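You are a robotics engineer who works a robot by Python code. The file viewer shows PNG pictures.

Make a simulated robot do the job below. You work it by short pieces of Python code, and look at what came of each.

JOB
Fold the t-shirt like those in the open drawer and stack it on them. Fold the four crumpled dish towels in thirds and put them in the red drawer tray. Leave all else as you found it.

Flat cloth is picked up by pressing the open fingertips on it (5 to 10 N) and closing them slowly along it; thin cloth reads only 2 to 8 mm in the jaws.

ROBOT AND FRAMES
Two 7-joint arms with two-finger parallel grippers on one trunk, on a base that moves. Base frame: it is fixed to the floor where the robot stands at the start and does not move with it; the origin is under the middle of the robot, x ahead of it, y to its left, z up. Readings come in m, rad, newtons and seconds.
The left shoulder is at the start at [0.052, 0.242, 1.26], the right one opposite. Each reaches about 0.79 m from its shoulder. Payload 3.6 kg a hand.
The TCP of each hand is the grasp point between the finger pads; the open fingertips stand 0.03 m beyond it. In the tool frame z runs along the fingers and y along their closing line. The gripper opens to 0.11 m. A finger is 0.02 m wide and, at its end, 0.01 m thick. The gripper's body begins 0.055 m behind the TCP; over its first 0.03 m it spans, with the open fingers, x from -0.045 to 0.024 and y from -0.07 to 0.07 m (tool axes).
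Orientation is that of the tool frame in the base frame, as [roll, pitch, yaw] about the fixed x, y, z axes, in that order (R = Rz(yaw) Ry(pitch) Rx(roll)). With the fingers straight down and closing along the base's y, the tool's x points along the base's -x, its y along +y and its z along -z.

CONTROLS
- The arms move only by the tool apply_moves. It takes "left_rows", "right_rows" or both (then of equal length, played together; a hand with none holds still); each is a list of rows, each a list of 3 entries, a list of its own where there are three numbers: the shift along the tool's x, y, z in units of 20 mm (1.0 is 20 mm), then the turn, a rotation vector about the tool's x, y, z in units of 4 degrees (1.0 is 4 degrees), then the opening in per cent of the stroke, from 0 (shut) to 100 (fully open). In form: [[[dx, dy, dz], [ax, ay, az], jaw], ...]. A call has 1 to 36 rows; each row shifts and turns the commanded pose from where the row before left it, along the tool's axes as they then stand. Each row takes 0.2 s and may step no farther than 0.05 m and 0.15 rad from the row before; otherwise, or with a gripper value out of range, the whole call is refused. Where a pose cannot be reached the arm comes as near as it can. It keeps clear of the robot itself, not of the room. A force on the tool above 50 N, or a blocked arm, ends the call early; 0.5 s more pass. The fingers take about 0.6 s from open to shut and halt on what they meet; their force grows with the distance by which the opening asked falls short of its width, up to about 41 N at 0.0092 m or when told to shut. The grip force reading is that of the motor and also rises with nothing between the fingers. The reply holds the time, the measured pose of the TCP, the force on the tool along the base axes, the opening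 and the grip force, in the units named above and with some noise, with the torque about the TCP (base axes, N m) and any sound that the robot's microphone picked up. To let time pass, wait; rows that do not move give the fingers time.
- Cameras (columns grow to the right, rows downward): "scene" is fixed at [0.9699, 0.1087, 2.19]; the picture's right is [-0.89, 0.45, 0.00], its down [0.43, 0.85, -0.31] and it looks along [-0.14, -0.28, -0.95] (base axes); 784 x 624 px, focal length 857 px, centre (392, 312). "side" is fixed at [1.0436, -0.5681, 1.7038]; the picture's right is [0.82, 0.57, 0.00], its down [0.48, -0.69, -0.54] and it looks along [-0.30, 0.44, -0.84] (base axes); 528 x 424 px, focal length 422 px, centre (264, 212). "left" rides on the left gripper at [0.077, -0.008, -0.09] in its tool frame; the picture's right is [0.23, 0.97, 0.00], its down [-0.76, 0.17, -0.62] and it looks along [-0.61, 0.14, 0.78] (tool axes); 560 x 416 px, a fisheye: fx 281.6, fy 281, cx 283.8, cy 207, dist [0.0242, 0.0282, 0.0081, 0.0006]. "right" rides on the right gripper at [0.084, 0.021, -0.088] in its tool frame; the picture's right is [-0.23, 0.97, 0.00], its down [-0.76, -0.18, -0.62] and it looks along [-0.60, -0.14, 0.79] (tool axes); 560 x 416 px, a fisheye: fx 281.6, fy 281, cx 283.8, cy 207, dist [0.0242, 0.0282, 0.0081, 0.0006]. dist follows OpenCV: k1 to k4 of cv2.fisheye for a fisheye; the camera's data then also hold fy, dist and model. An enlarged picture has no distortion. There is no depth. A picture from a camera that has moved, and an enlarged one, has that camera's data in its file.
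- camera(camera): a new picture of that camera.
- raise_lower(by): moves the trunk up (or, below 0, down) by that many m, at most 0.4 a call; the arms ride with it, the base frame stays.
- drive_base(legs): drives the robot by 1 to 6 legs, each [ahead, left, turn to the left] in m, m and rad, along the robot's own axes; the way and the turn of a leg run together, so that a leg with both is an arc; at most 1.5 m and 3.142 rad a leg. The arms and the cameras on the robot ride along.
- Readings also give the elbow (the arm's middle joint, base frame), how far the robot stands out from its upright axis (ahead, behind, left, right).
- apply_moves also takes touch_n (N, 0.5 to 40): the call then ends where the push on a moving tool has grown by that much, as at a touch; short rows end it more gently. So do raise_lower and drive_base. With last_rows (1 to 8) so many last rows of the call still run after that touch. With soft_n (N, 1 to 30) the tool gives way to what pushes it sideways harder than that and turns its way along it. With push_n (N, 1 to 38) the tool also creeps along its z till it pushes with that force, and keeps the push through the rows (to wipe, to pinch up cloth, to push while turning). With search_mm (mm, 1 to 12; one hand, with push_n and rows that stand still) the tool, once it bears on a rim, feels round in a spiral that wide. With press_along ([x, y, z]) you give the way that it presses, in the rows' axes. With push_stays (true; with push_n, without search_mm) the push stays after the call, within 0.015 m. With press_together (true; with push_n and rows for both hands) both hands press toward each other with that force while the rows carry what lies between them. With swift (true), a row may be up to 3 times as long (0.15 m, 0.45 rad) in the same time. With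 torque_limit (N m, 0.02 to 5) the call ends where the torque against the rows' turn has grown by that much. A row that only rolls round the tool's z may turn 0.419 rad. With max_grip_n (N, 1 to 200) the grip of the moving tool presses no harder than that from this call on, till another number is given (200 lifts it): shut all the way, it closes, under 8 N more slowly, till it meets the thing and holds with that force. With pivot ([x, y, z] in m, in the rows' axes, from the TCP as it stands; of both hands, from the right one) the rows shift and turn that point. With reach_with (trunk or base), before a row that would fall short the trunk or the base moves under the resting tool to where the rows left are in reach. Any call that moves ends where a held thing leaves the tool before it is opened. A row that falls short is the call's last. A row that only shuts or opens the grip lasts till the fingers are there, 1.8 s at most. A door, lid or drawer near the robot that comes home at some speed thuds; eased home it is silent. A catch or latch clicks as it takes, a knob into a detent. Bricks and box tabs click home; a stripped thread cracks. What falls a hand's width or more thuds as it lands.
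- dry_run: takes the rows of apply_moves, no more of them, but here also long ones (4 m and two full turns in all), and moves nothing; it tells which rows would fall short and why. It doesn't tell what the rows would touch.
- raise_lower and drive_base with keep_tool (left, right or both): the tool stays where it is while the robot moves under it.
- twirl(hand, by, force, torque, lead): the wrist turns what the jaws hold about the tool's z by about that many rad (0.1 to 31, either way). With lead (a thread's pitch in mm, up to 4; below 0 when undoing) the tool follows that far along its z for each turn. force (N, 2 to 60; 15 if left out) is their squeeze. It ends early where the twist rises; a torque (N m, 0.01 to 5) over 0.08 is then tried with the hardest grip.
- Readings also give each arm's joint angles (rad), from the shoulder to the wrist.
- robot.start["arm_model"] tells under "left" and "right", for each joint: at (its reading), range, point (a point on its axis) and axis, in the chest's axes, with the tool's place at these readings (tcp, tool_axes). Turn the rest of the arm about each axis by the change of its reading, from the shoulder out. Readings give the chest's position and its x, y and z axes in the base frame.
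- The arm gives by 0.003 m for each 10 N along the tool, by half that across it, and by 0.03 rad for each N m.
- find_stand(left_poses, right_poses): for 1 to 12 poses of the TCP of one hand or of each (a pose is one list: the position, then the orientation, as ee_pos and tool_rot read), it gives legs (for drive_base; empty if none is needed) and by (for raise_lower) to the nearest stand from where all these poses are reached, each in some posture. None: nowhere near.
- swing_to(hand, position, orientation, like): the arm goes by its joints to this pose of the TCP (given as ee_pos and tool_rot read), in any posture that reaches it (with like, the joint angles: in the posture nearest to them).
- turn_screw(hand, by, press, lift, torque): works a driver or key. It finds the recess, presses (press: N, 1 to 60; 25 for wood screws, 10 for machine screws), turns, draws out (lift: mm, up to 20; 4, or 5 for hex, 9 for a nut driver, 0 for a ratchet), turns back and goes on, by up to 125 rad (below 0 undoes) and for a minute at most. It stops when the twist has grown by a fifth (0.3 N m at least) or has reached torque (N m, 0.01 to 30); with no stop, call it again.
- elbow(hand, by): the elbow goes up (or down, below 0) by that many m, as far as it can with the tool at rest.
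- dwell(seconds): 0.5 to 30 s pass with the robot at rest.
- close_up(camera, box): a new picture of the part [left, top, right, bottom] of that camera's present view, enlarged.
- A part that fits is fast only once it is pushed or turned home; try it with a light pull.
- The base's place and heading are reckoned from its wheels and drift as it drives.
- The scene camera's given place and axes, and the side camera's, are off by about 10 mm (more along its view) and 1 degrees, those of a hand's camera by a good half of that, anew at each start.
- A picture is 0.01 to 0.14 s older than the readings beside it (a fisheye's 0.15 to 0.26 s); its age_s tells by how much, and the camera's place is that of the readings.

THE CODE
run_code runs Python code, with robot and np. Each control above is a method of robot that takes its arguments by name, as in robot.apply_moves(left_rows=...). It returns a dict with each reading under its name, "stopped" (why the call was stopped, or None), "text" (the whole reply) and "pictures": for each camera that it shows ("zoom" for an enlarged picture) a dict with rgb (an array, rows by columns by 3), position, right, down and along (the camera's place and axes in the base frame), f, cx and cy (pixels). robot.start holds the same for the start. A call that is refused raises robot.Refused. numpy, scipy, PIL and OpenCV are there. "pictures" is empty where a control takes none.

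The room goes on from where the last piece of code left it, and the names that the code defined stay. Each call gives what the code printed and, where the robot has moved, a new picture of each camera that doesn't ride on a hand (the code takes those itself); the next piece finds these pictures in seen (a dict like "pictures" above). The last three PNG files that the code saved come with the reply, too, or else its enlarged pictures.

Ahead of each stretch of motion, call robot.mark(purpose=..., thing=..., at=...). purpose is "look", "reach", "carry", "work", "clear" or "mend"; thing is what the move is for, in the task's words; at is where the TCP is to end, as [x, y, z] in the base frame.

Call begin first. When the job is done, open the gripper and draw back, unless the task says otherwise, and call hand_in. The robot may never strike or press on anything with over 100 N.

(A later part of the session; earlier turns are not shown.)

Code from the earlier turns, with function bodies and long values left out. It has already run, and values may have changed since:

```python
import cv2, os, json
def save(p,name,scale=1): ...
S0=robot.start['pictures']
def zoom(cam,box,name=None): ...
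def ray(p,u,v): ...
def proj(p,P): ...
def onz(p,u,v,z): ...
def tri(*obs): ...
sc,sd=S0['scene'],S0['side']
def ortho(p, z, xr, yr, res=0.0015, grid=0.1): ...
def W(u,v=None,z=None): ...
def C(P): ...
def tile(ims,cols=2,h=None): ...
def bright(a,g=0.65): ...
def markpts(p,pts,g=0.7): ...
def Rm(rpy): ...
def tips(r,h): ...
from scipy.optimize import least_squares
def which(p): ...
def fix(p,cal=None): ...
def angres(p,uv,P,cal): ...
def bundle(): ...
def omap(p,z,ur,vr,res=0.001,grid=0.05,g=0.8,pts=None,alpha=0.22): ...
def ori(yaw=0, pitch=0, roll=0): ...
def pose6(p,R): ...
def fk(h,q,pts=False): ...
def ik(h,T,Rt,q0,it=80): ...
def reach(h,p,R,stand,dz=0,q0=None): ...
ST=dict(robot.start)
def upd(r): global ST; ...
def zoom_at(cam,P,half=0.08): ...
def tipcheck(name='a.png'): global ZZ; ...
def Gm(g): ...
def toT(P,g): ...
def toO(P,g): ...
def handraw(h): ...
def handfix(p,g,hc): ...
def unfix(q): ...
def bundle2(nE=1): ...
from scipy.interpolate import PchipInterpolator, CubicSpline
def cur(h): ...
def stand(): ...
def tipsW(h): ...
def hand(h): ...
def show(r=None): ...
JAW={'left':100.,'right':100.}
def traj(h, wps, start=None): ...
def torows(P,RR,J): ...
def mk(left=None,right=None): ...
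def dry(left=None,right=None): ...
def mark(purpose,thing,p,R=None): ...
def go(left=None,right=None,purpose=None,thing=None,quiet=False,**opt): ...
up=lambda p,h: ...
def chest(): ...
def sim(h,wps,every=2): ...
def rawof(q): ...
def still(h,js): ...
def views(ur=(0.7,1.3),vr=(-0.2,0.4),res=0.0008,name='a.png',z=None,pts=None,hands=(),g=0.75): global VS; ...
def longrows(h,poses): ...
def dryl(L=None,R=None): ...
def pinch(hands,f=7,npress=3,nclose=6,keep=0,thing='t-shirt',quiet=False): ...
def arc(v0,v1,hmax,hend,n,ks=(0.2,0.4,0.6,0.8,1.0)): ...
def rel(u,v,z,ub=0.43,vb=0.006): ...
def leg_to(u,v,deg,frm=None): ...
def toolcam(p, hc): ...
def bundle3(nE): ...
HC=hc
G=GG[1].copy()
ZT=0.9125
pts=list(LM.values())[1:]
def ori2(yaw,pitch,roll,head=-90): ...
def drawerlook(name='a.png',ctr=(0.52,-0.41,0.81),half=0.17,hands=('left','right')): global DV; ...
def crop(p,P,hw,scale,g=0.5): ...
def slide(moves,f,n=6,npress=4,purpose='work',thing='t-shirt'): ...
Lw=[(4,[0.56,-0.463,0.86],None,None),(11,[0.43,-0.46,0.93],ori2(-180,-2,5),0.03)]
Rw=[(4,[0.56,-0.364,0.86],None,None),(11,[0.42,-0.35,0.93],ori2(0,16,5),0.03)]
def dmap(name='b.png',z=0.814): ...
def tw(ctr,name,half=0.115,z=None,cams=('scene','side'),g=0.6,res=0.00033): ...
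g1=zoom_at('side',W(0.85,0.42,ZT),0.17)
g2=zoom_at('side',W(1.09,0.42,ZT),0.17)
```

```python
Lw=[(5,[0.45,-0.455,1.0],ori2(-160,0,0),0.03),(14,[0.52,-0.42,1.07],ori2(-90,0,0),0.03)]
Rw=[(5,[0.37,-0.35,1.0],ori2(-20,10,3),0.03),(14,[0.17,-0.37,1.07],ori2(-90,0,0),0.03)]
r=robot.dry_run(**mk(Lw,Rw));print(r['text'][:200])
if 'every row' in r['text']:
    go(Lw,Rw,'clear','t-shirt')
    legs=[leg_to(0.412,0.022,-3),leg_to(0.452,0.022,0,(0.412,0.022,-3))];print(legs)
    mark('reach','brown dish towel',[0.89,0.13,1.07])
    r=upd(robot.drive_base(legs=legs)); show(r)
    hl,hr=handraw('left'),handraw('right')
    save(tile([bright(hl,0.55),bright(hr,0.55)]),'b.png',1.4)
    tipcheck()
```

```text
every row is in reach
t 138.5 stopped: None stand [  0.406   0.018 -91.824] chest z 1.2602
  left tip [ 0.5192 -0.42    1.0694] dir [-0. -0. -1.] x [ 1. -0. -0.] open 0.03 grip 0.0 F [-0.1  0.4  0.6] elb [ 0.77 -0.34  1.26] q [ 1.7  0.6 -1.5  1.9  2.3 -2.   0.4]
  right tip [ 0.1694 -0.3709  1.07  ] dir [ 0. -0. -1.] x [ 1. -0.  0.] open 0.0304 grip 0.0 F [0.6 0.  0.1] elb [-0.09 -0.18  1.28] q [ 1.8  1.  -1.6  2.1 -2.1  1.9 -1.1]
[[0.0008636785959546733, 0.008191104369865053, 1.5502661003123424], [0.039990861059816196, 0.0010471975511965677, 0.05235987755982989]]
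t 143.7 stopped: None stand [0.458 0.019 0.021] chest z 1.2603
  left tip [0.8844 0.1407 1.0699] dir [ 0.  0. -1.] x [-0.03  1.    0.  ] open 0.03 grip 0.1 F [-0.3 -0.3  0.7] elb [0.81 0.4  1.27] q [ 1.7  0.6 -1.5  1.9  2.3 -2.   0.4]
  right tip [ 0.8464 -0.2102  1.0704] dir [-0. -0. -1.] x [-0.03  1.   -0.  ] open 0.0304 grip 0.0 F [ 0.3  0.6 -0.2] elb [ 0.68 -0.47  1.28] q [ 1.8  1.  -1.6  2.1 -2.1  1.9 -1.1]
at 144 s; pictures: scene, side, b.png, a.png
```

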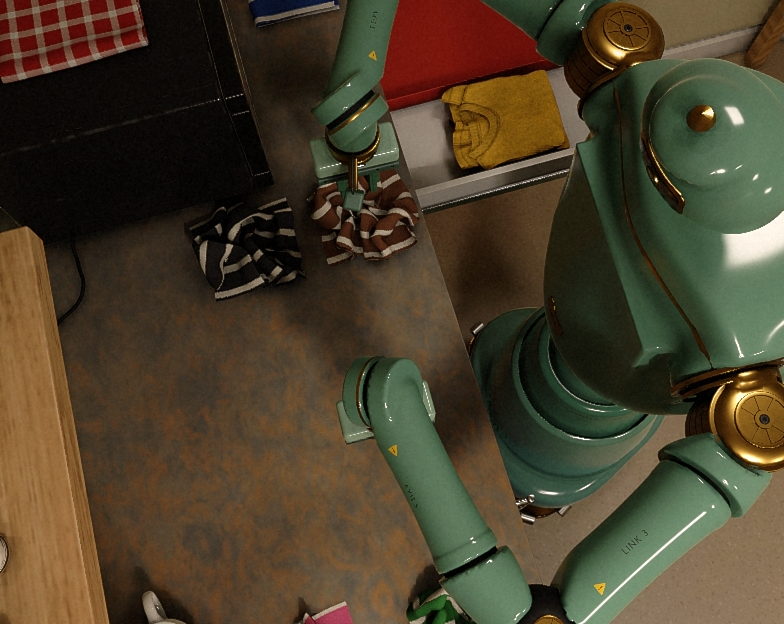

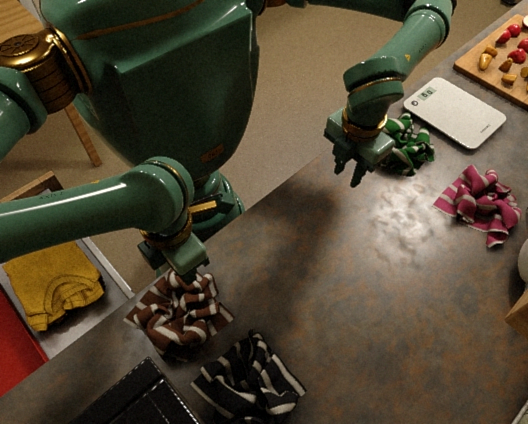

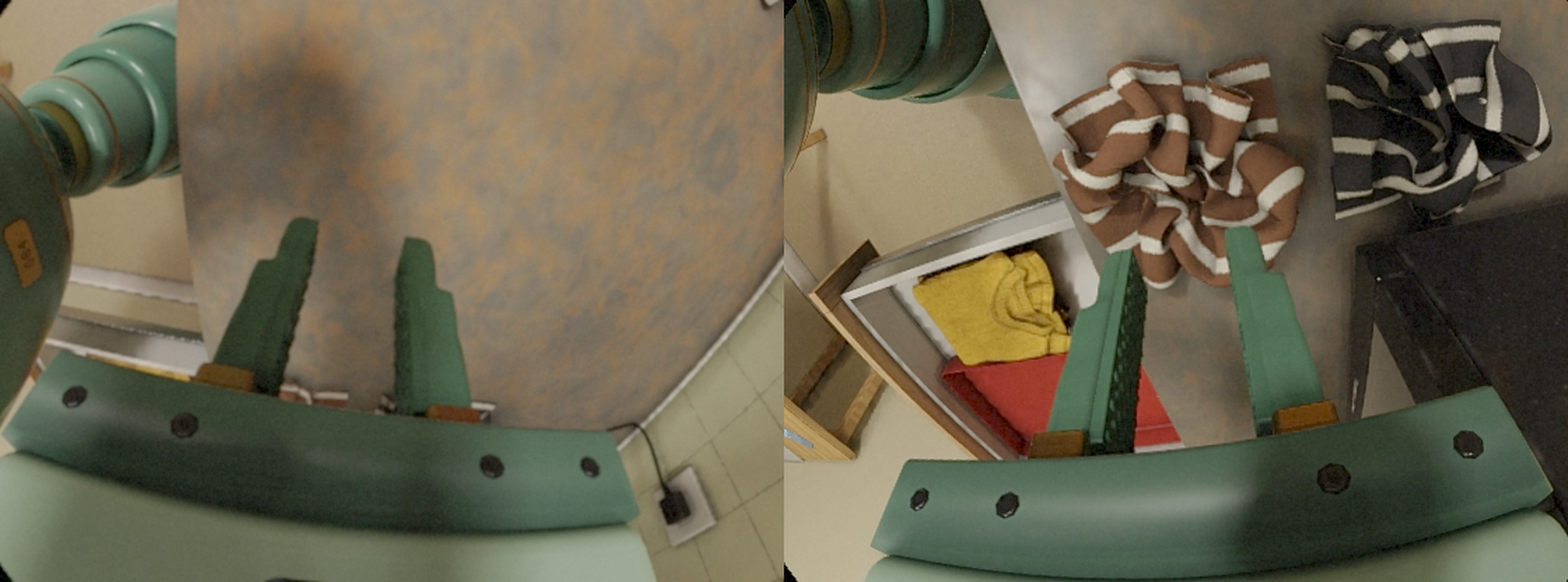

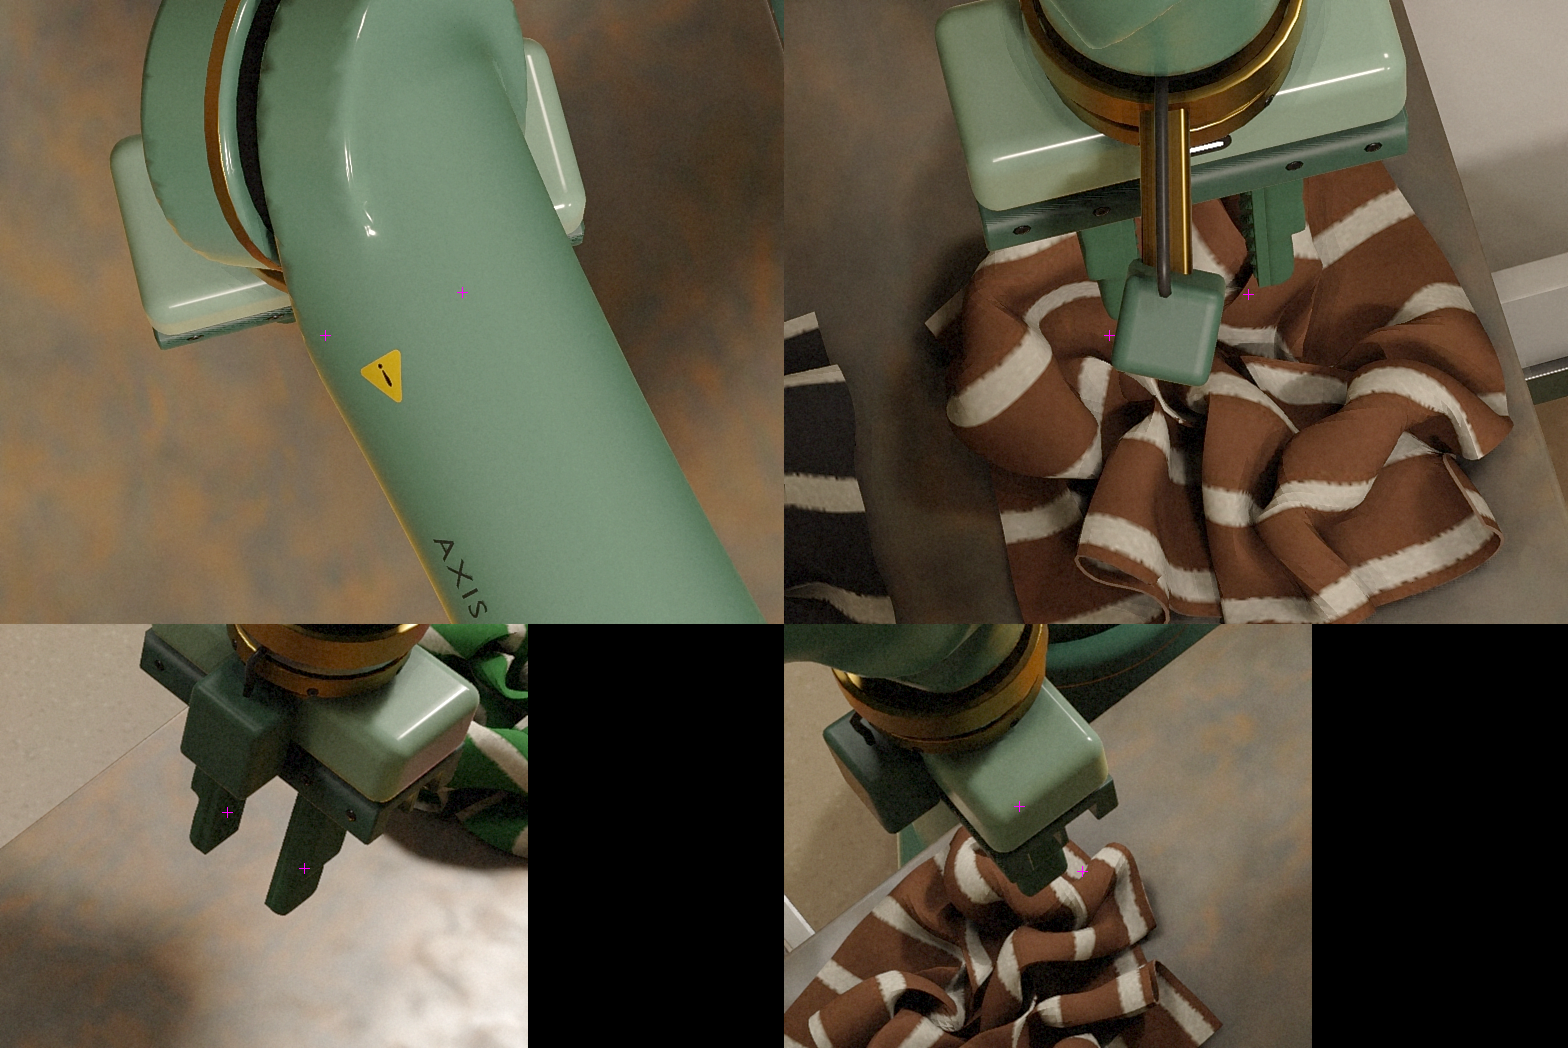

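```python
REF=[fix(zoom('scene',[60,280,460,598])),fix(zoom('scene',[200,330,560,616]))]
def chroma(p,ur,vr,res):
    p=fix(p); us=np.arange(ur[1],ur[0],-res); vs=np.arange(vr[1],vr[0],-res)
    A,B=np.meshgrid(us,vs,indexing='ij'); P=W(np.stack([A,B,np.full_like(A,ZT)],-1)); uv=proj(p,P).astype(np.float32)
    im=cv2.remap(p['rgb'].astype(np.float32),uv[...,0],uv[...,1],cv2.INTER_LINEAR); im=cv2.GaussianBlur(im,(0,0),1.2)
    s=im.sum(-1)+1; c=(im[...,0]-im[...,2])/s; gg=im[...,1]/s
    ok=(s>60)&(gg<0.35)&(gg>0.315)&(c<0.3)&(c>-0.03)&(A>0.745)&((P-p['position'])@p['along']>0)
    ok=cv2.erode(ok.astype(np.uint8),np.ones((5,5))).astype(np.float32)
    lo=cv2.GaussianBlur(c*ok,(0,0),12)/(cv2.GaussianBlur(ok,(0,0),12)+1e-6)
    return ((c-lo)*ok).astype(np.float32),ok
UR,VR,RS=(0.74,1.33),(-0.4,0.45),0.001
def refmap(ps):
    acc=0;w=0
    for p in ps:
        c,ok=chroma(p,UR,VR,RS); acc=acc+c;w=w+ok
    return (acc/np.maximum(w,1)).astype(np.float32),(w>0).astype(np.float32)
RM=refmap(REF+[fix(seen['scene']),fix(sc)])
def register(p,srch=35,ps=36,thr=0.55):
    c,ok=chroma(p,UR,VR,RS); out=[]
    for i in range(ps,c.shape[0]-ps,30):
        for j in range(ps,c.shape[1]-ps,30):
            if ok[i-ps:i+ps,j-ps:j+ps].mean()<0.8: continue
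            P=np.array([UR[1]-i*RS,VR[1]-j*RS,ZT])
            if np.linalg.norm(W(P)-p['position'])>0.42 and p.get('model'): continue
            i0,j0=max(0,i-ps-srch),max(0,j-ps-srch)
            m=cv2.matchTemplate(RM[0][i0:i+ps+srch,j0:j+ps+srch],c[i-ps:i+ps,j-ps:j+ps],cv2.TM_CCOEFF_NORMED)
            _,mx,_,l=cv2.minMaxLoc(m)
            if mx>thr: out.append([P[0],P[1],-(i0+l[1]+ps-i)*RS,-(j0+l[0]+ps-j)*RS,mx])
    return np.array(out)
def relocate(raws,extra=()):
    global G
    A=[];B=[]
    for p in raws:
        o=register(handfix(p,G,HC)); print(p['hand'],len(o),np.median(o[:,2:],0) if len(o) else '')
        for r_ in o: A.append(toO(W(r_[0],r_[1],ZT),G));B.append(W(r_[0]+r_[2],r_[1]+r_[3],ZT))
    A=np.array(A).reshape(-1,3);B=np.array(B).reshape(-1,3)
    def res(g):
        r=[np.ravel((toT(A,g)-B)[:,:2])/0.004*np.sqrt(6/max(len(A),6))]
        for p,uv,P in extra: r.append((proj(p,toT(P,g))-uv)/p['f']*np.linalg.norm(P-p['position'])/0.003)
        return np.concatenate(r)
    s=least_squares(res,G,loss='soft_l1'); G=s.x; print('G',G,'res',np.round(s.fun[len(A)*2:]*3,1),np.round(np.std((toT(A,G)-B)[:,:2],0),4) if len(A) else '')
tl,tr=tips(ST,'left'),tips(ST,'right')
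relocate([hl,hr],[(ZZ[2],(204,221),tl[0]),(ZZ[2],(281,283),tl[1]),(ZZ[3],(243,265),tr[1]),(ZZ[1],(494,276),tr[0])])
relocate([hl,hr],[(ZZ[2],(204,221),tl[0]),(ZZ[2],(281,283),tl[1]),(ZZ[3],(243,265),tr[1]),(ZZ[1],(494,276),tr[0])])
show()
save(tile([omap(handfix(hr,G,HC),ZT+0.003,(0.72,1.15),(-0.4,-0.1),0.0007,g=0.6),omap(sc,ZT+0.003,(0.72,1.15),(-0.4,-0.1),0.0007,g=0.6)]),'a.png')
```

```text
left 92 [ 0.011  -0.021   0.8864]
right 1 [-0.004  -0.008   0.7175]
G [ 0.0013 -0.002   0.0061] res [ 7.8  0.   6.5 -0.8  6.4 -4.4 -3.2 -7.4] [0.0035 0.0021]
left 96 [0.002  0.001  0.9222]
right 1 [-0.001   0.001   0.5559]
G [ 0.0012 -0.0019  0.006 ] res [ 7.7 -0.1  6.4 -0.9  6.3 -4.6 -3.  -7.4] [0.0039 0.0019]
t 143.7 stopped: None stand [ 0.462  0.027 -3.022] chest z 1.2603
  left tip [0.8943 0.1257 1.0699] dir [ 0. -0. -1.] x [0.02 1.   0.  ] open 0.03 grip 0.1 F [-0.3 -0.3  0.7] elb [0.81 0.4  1.27] q [ 1.7  0.6 -1.5  1.9  2.3 -2.   0.4]
  right tip [ 0.8378 -0.2228  1.0704] dir [-0.  0. -1.] x [ 0.02  1.   -0.  ] open 0.0304 grip 0.0 F [ 0.3  0.6 -0.2] elb [ 0.68 -0.47  1.28] q [ 1.8  1.  -1.6  2.1 -2.1  1.9 -1.1]
at 144 s; pictures: a.png
```

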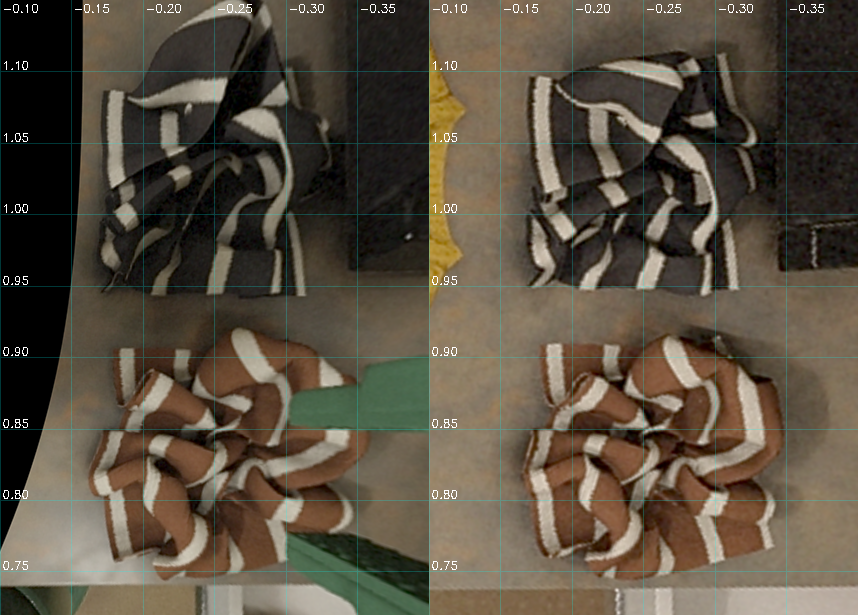

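```python
TB='brown dish towel'
Lw=[(8,[0.915,-0.10,ZT+0.09],ori(-90,6,-14),0.004),(12,[0.903,-0.183,ZT+0.03],ori(-90,8,-20),0.002)]
Rw=[(8,[0.83,-0.39,1.06],ori(-90),0.024),(12,[0.83,-0.41,1.05],ori(-90),0.024)]
r=robot.dry_run(**mk(Lw,Rw));print(r['text'][:200])
def hview(h,half=0.06,res=0.0003,z=None,g=0.6):
    p=hand(h); c,_=cur(h); pl=[C(t) for t in tipsW(h)]
    im=omap(p,z or ZT+0.001,(c[0]-half,c[0]+half),(c[1]-half,c[1]+half),res,0.02,g=g,alpha=0.15)
    R=cur(h)[1]; o=ST[h+'_opening']
    for s in(-1,1):
        q=np.array([C(W(c)+R@np.array([x,s*(o/2+y),0])) for x,y in((0.01,0),(0.01,0.01),(-0.01,0.01),(-0.01,0))])
        cv2.polylines(im,[np.round(np.c_[(c[1]+half-q[:,1])/res,(c[0]+half-q[:,0])/res]).astype(np.int32)],True,(255,0,255),1)
    return im,p
if 'every row' in r['text']:
    go(Lw,Rw,'reach',TB)
    im,p=hview('left'); save(tile([im,bright(p,0.6)]),'a.png')
```

```text
every row is in reach
t 147.3 stopped: None stand [ 0.461  0.027 -3.022] chest z 1.2602
  left tip [ 0.9019 -0.1832  0.9424] dir [ 0.13 -0.34 -0.93] x [ 0.03  0.94 -0.34] open 0.0 grip 31.8 F [-0.5 -0.2  0.5] elb [0.8  0.17 1.15] q [ 1.3 -0.1 -1.5  1.3  1.5 -1.5  0.3]
  right tip [ 0.8287 -0.4097  1.0503] dir [-0.  0. -1.] x [-0.  1.  0.] open 0.024 grip 0.1 F [-0.1  0.6  0. ] elb [ 0.56 -0.53  1.27] q [ 1.8  1.4 -1.7  2.  -2.2  1.9 -1.7]
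at 147 s; pictures: scene, side, a.png
```

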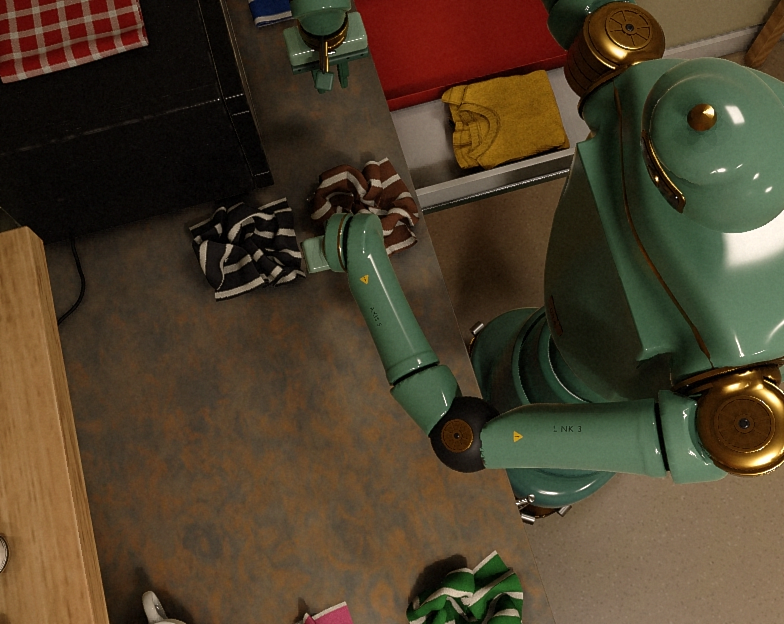

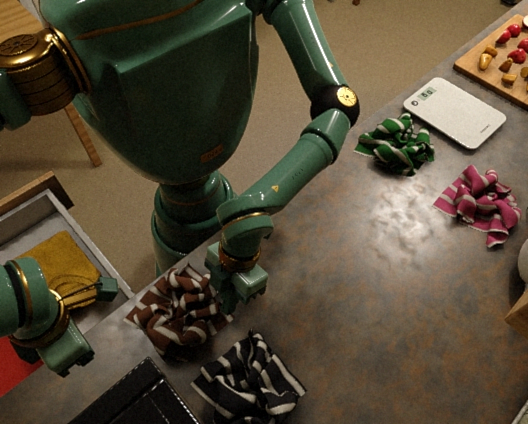

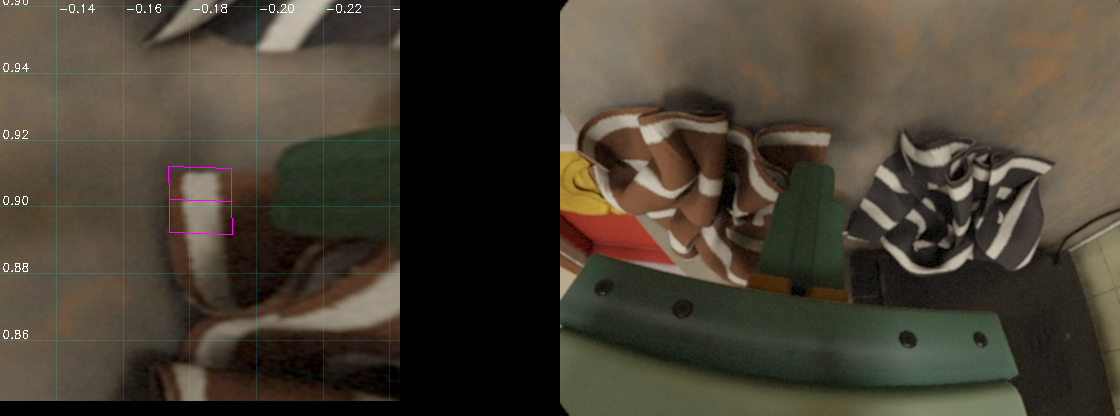

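```python
go([(4,[0.902,-0.193,ZT+0.0035],None,0.0)],None,'reach',TB)
slide({'left':(0.055,0.19)},5,n=10,npress=4,thing=TB)
def top(ur,vr,res=0.0006,name='a.png',cams=('scene','side'),hands=(),z=None,pts=None,g=0.65,cols=2):
    global VS
    z=z or ZT+0.002; VS=[]
    for c in cams:
        p=fix(S0[c]); q=proj(p,W(np.array([[u,v,z] for u in ur for v in vr]))); H,Wd=p['rgb'].shape[:2]
        box=[int(max(0,q[:,0].min())),int(max(0,q[:,1].min())),int(min(Wd,q[:,0].max())),int(min(H,q[:,1].max()))]
        VS.append(fix(zoom(c,box)))
    VS+=[hand(h) for h in hands]
    save(tile([omap(p,z,ur,vr,res,pts=pts,g=g,alpha=0.15) for p in VS],cols),name)
top((0.72,1.02),(-0.38,0.06))
```

```text
t 148.6 stopped: None stand [ 0.461  0.027 -3.022] chest z 1.2602
  left tip [ 0.9024 -0.1926  0.916 ] dir [ 0.13 -0.34 -0.93] x [ 0.03  0.94 -0.34] open 0.0 grip 32.3 F [-0.7 -0.1  0.4] elb [0.79 0.16 1.14] q [ 1.2 -0.2 -1.5  1.2  1.4 -1.4  0.2]
  right tip [ 0.8288 -0.4097  1.0504] dir [-0.  0. -1.] x [-0.  1.  0.] open 0.024 grip 0.2 F [0.1 0.7 0. ] elb [ 0.56 -0.53  1.27] q [ 1.8  1.4 -1.7  2.  -2.2  1.9 -1.7]
t 152.1 stopped: None stand [ 0.461  0.027 -3.022] chest z 1.2602
  left tip [ 0.9573 -0.0109  0.9147] dir [ 0.14 -0.36 -0.92] x [ 0.02  0.93 -0.36] open 0.0 grip 32.1 F [-2.1 -5.9 23. ] elb [0.8  0.33 1.13] q [ 1.2  0.4 -1.4  1.6  1.5 -1.4  0. ]
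  right tip [ 0.8274 -0.4099  1.0503] dir [-0.  0. -1.] x [-0.  1.  0.] open 0.024 grip 0.1 F [-0.2  0.5  0.1] elb [ 0.56 -0.53  1.27] q [ 1.8  1.4 -1.7  2.  -2.2  1.9 -1.7]
at 152 s; pictures: scene, side, a.png
```

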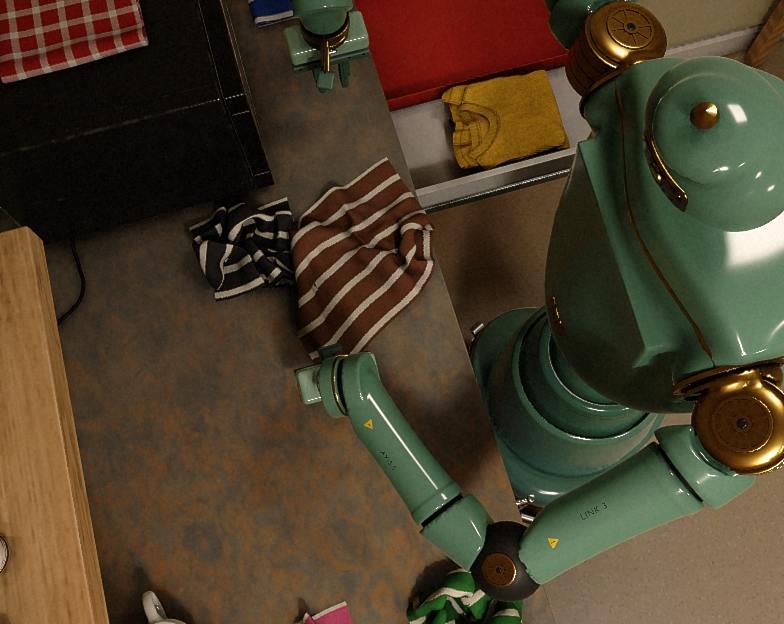

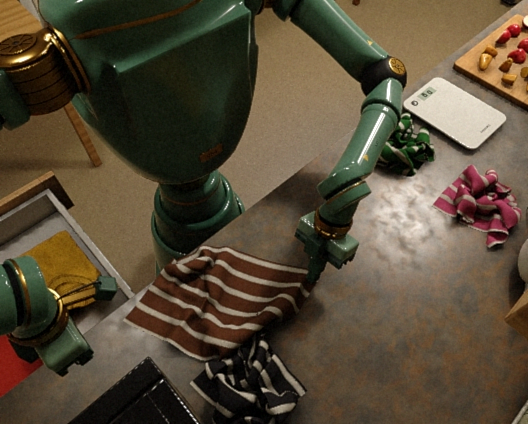

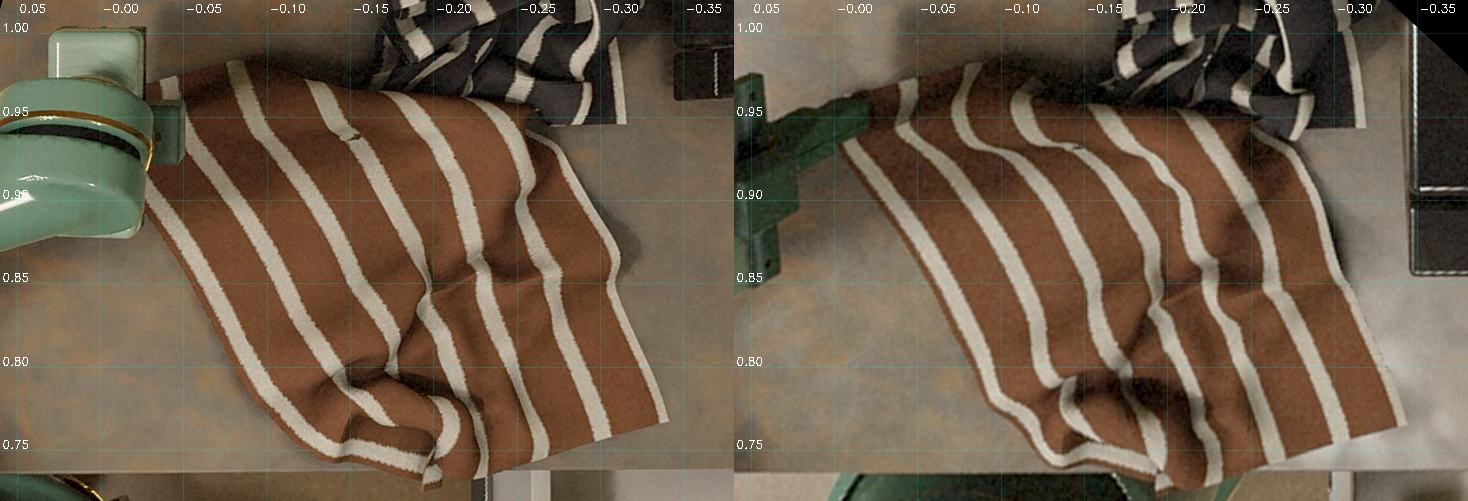

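```python
a=zoom_at('scene',W(0.75,-0.19,ZT),0.09);b=zoom_at('side',W(0.75,-0.19,ZT),0.08); hr=hand('right')
save(tile([bright(a,0.6),cv2.resize(bright(b,0.6),(784,624)),cv2.resize(bright(hr,0.6),(784,582)),omap(a,ZT+0.005,(0.69,0.83),(-0.28,-0.10),0.00025,0.02,g=0.6)]),'a.png')
```

```text
at 152 s; pictures: a.png
```

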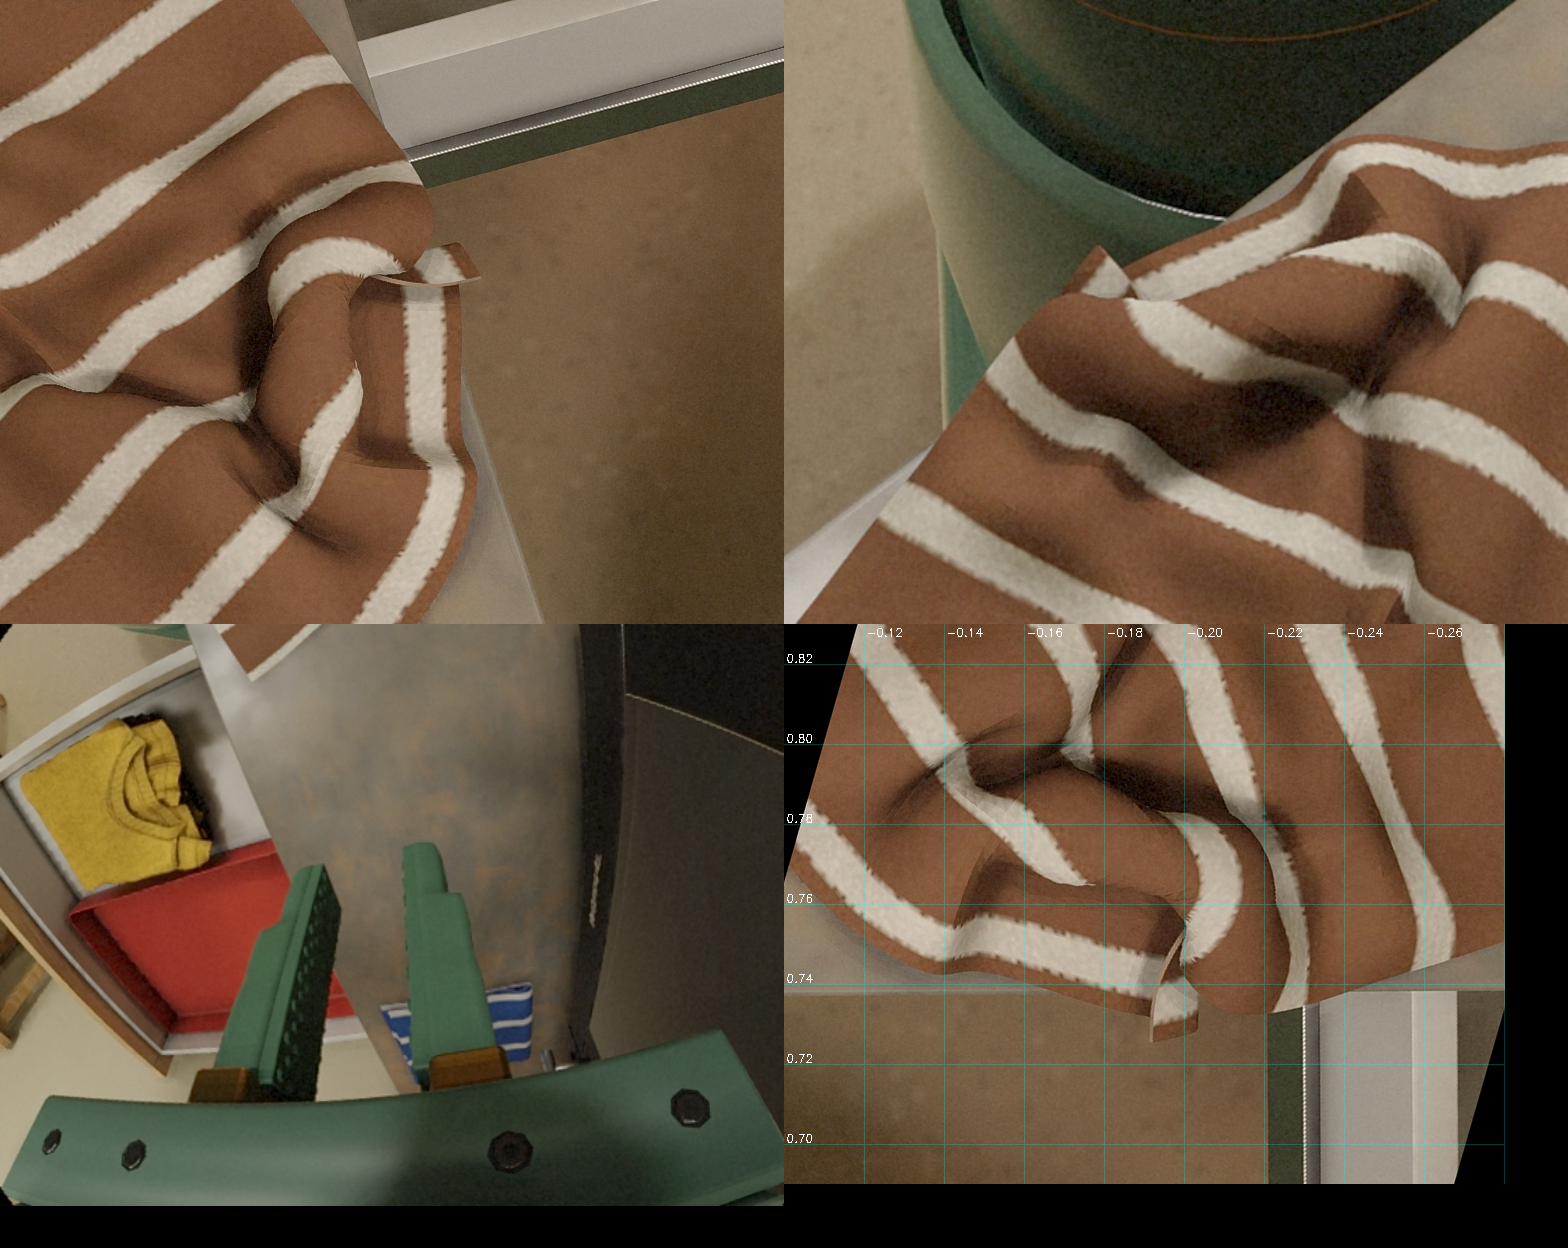

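```python
def cmdpose(h):
    p,R=cur(h); F=C(Gm(G)@np.array(ST[h+'_contact_force'])); zt=C(R[:,2]); fz=F@zt
    if np.linalg.norm(F)<2.5: return p,R
    return p-(fz*zt*0.0003+(F-fz*zt)*0.00015),R
_traj=traj
def traj(h,wps,start=None): return _traj(h,wps,start or cmdpose(h))
go([(2,[0.957,0.0,0.9145],ori(-90,7,-17),0),(7,[0.958,0.06,0.9112],ori(-90,0,0),0)],None,'work',TB)
def slidepath(h,pts_,f,thing,npress=1):
    p,R=cur(h); ts=[0]+[t for t,_,_ in pts_]; Q=PchipInterpolator(ts,np.array([p[:2]]+[[u,v] for _,u,v in pts_]))(np.arange(ts[-1]+1))
    rows=still(h,[JAW[h]]*npress)
    for d in np.diff(Q,axis=0):
        dt=R.T@W(np.array([d[0],d[1],0.]))/0.02; rows.append([[float(dt[0]),float(dt[1]),0.],[0,0,0],JAW[h]])
    mark('work',thing,[Q[-1,0],Q[-1,1],p[2]],R)
    r=upd(robot.apply_moves(**{h+'_rows':rows},push_n=f)); show(r); return r
slidepath('left',[(4,0.965,0.13),(8,1.0,0.21),(11,1.025,0.245)],5,TB,npress=2)
top((0.72,1.1),(-0.3,0.3),0.0008)
```

```text
t 153.8 stopped: None stand [ 0.461  0.027 -3.022] chest z 1.2604
  left tip [0.9585 0.0611 0.9115] dir [ 0.    0.01 -1.  ] x [-0.    1.    0.01] open 0.0 grip 31.7 F [-0.  -2.7  9.2] elb [0.82 0.31 1.17] q [ 1.4  0.3 -1.5  1.4  1.8 -1.8  0.2]
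  right tip [ 0.8282 -0.4099  1.0505] dir [-0.  0. -1.] x [-0.  1.  0.] open 0.024 grip 0.1 F [-0.2  0.5  0.1] elb [ 0.56 -0.53  1.27] q [ 1.8  1.4 -1.7  2.  -2.2  1.9 -1.7]
t 157.1 stopped: None stand [ 0.461  0.027 -3.022] chest z 1.2603
  left tip [1.0249 0.2468 0.9118] dir [-0.    0.02 -1.  ] x [0.   1.   0.02] open 0.0 grip 31.6 F [-1.1 -1.2  3.7] elb [0.79 0.41 1.17] q [ 1.3  0.6 -1.4  1.3  1.9 -1.8 -0.3]
  right tip [ 0.8285 -0.4098  1.0504] dir [-0.  0. -1.] x [-0.  1.  0.] open 0.024 grip 0.0 F [-0.   0.5  0.2] elb [ 0.56 -0.53  1.27] q [ 1.8  1.4 -1.7  2.  -2.2  1.9 -1.7]
at 157 s; pictures: scene, side, a.png
```

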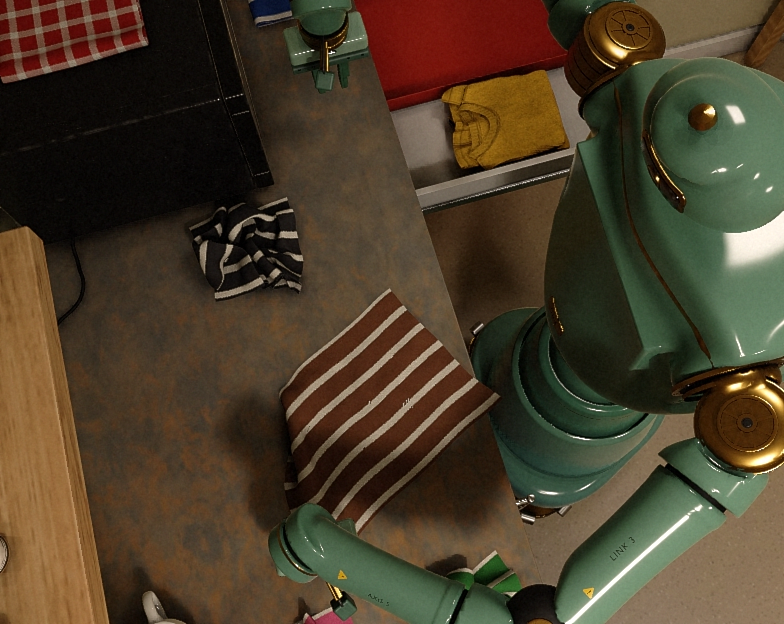

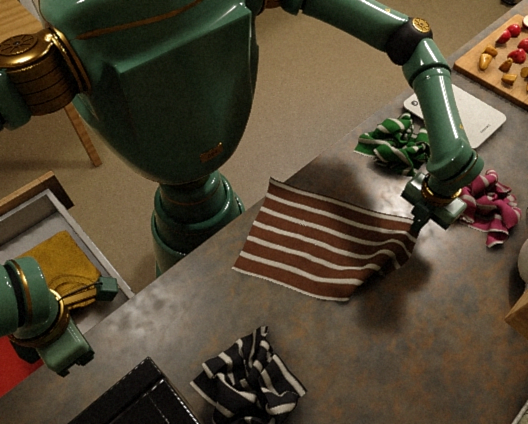

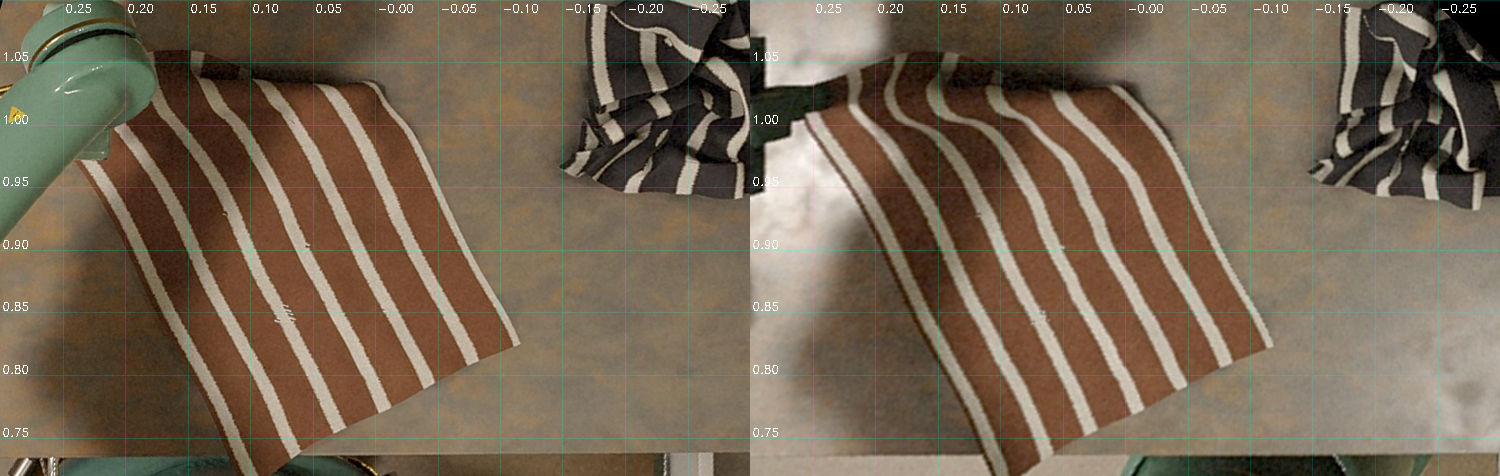

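```python
Lw=[(5,[1.07,0.268,0.9126],ori(-90,12,0),0),(8,[1.05,0.262,ZT+0.05],ori(-86,9,0),0.012),(16,[0.83,0.15,ZT+0.06],ori(-66),0.024)]
Rw=[(8,[0.83,-0.26,1.03],ori(-80),0.024),(16,[0.875,-0.085,ZT+0.06],ori(-66),0.024)]
r=robot.dry_run(**mk(Lw,Rw));print(r['text'][:200])
if 'every row' in r['text']:
    go(Lw,Rw,'reach',TB)
    top((0.72,0.98),(-0.17,0.22),0.0005,hands=('left','right'))
```

```text
every row is in reach
t 161.7 stopped: None stand [ 0.461  0.027 -3.022] chest z 1.2604
  left tip [0.8297 0.151  0.9716] dir [ 0.  0. -1.] x [-0.4   0.91  0.  ] open 0.0236 grip 0.1 F [-0.2 -0.3  0.4] elb [0.78 0.43 1.21] q [ 1.5  0.7 -1.6  2.2  2.  -1.8  0.9]
  right tip [ 0.8759 -0.0855  0.9714] dir [ 0.   -0.01 -1.  ] x [-0.41  0.91 -0.  ] open 0.024 grip 0.1 F [0.  0.3 0.3] elb [ 0.78 -0.36  1.23] q [ 1.6  0.5 -1.7  1.9 -2.2  1.7 -1.2]
at 162 s; pictures: scene, side, a.png
```

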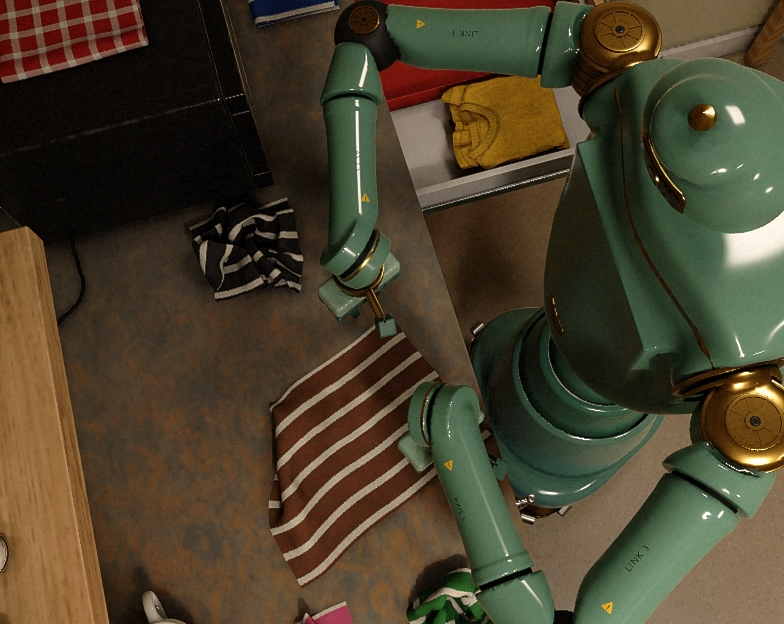

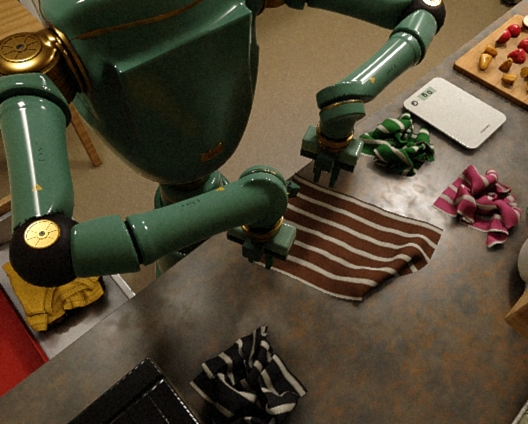

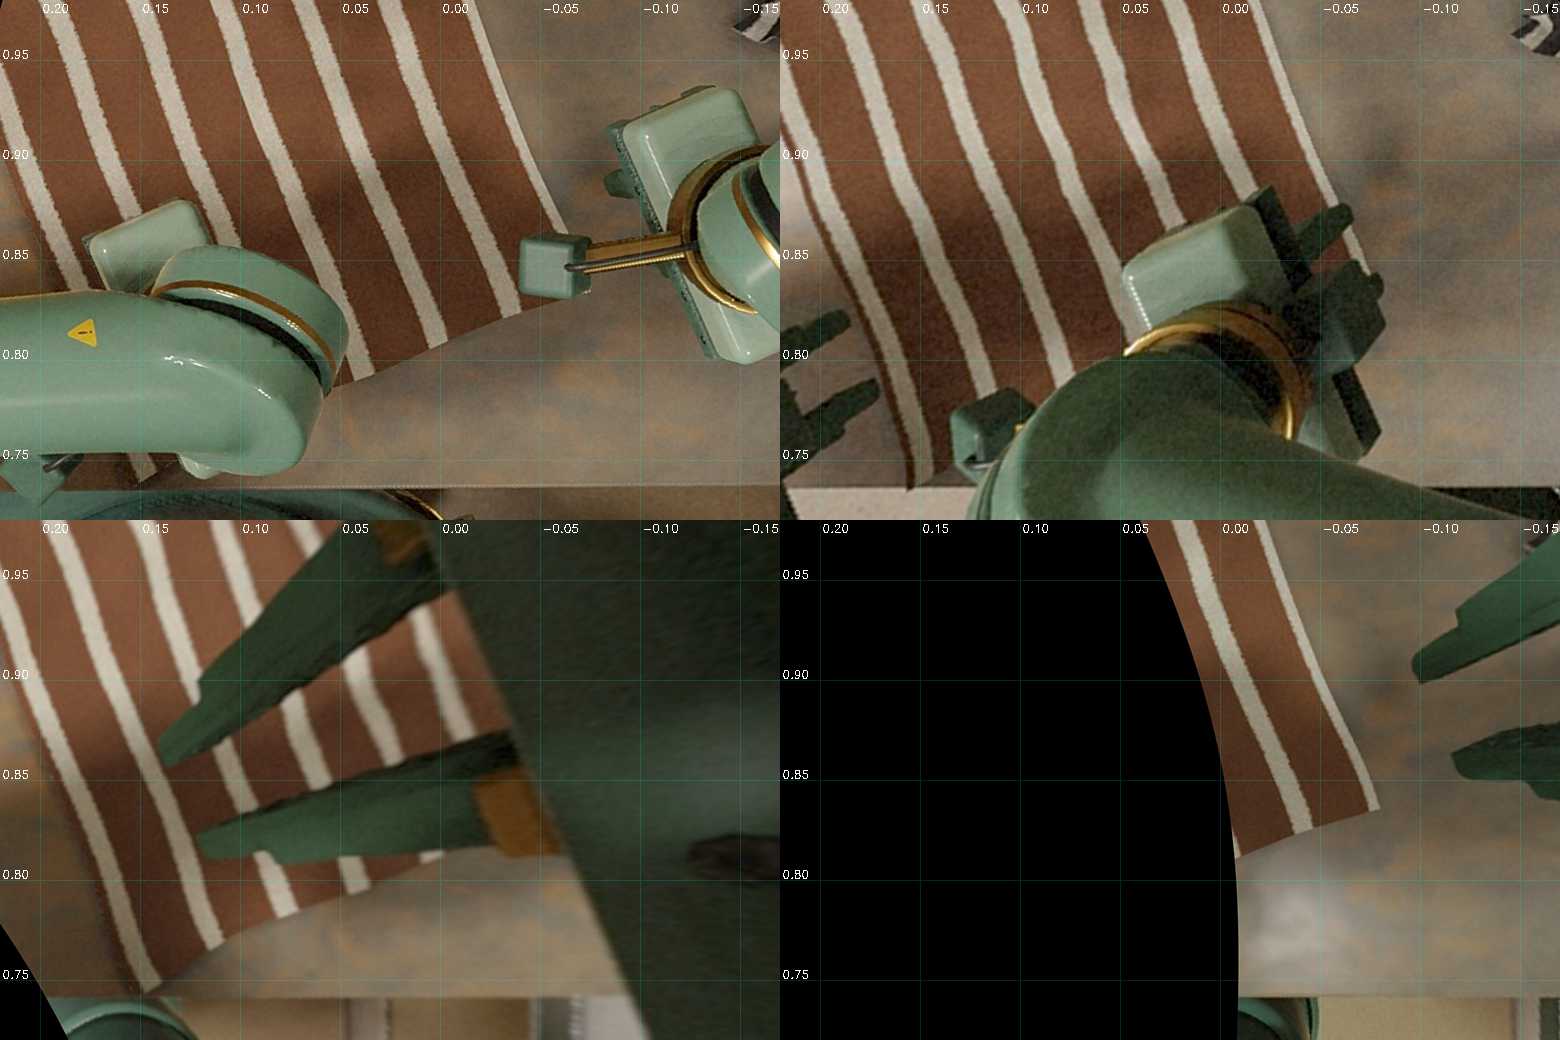

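```python
Lw=[(4,[0.768,0.149,ZT+0.025],ori(-68),0.024),(8,[0.7645,0.1485,ZT+0.001],None,None)]
Rw=[(4,[0.85,-0.065,ZT+0.025],ori(-68),0.024),(8,[0.849,-0.0625,ZT+0.002],None,None)]
go(Lw,Rw,'reach',TB,quiet=True)
r=pinch(['left','right'],keep=0,npress=4,f=7,nclose=5,thing=TB)
hl,hr=hand('left'),hand('right')
save(tile([crop(p,W(cur(h)[0]),70,4,0.6) for p,h in((hl,'left'),(hr,'right'))]),'b.png')
```

```text
t 167.4 stopped: None stand [ 0.461  0.027 -3.022] chest z 1.2606
  left tip [0.7649 0.1478 0.9116] dir [ 0. -0. -1.] x [-0.37  0.93 -0.  ] open 0.0 grip 31.5 F [-0.7  0.5  7.1] elb [0.77 0.43 1.17] q [ 1.3  0.7 -1.7  2.3  1.7 -1.8  1.1]
  right tip [ 0.8484 -0.0622  0.9128] dir [ 0.  0. -1.] x [-0.38  0.93  0.  ] open 0.0 grip 31.4 F [-0.2  1.2  5.4] elb [ 0.78 -0.34  1.19] q [ 1.5  0.4 -1.7  1.9 -2.3  1.7 -1. ]
at 167 s; pictures: scene, side, b.png
```

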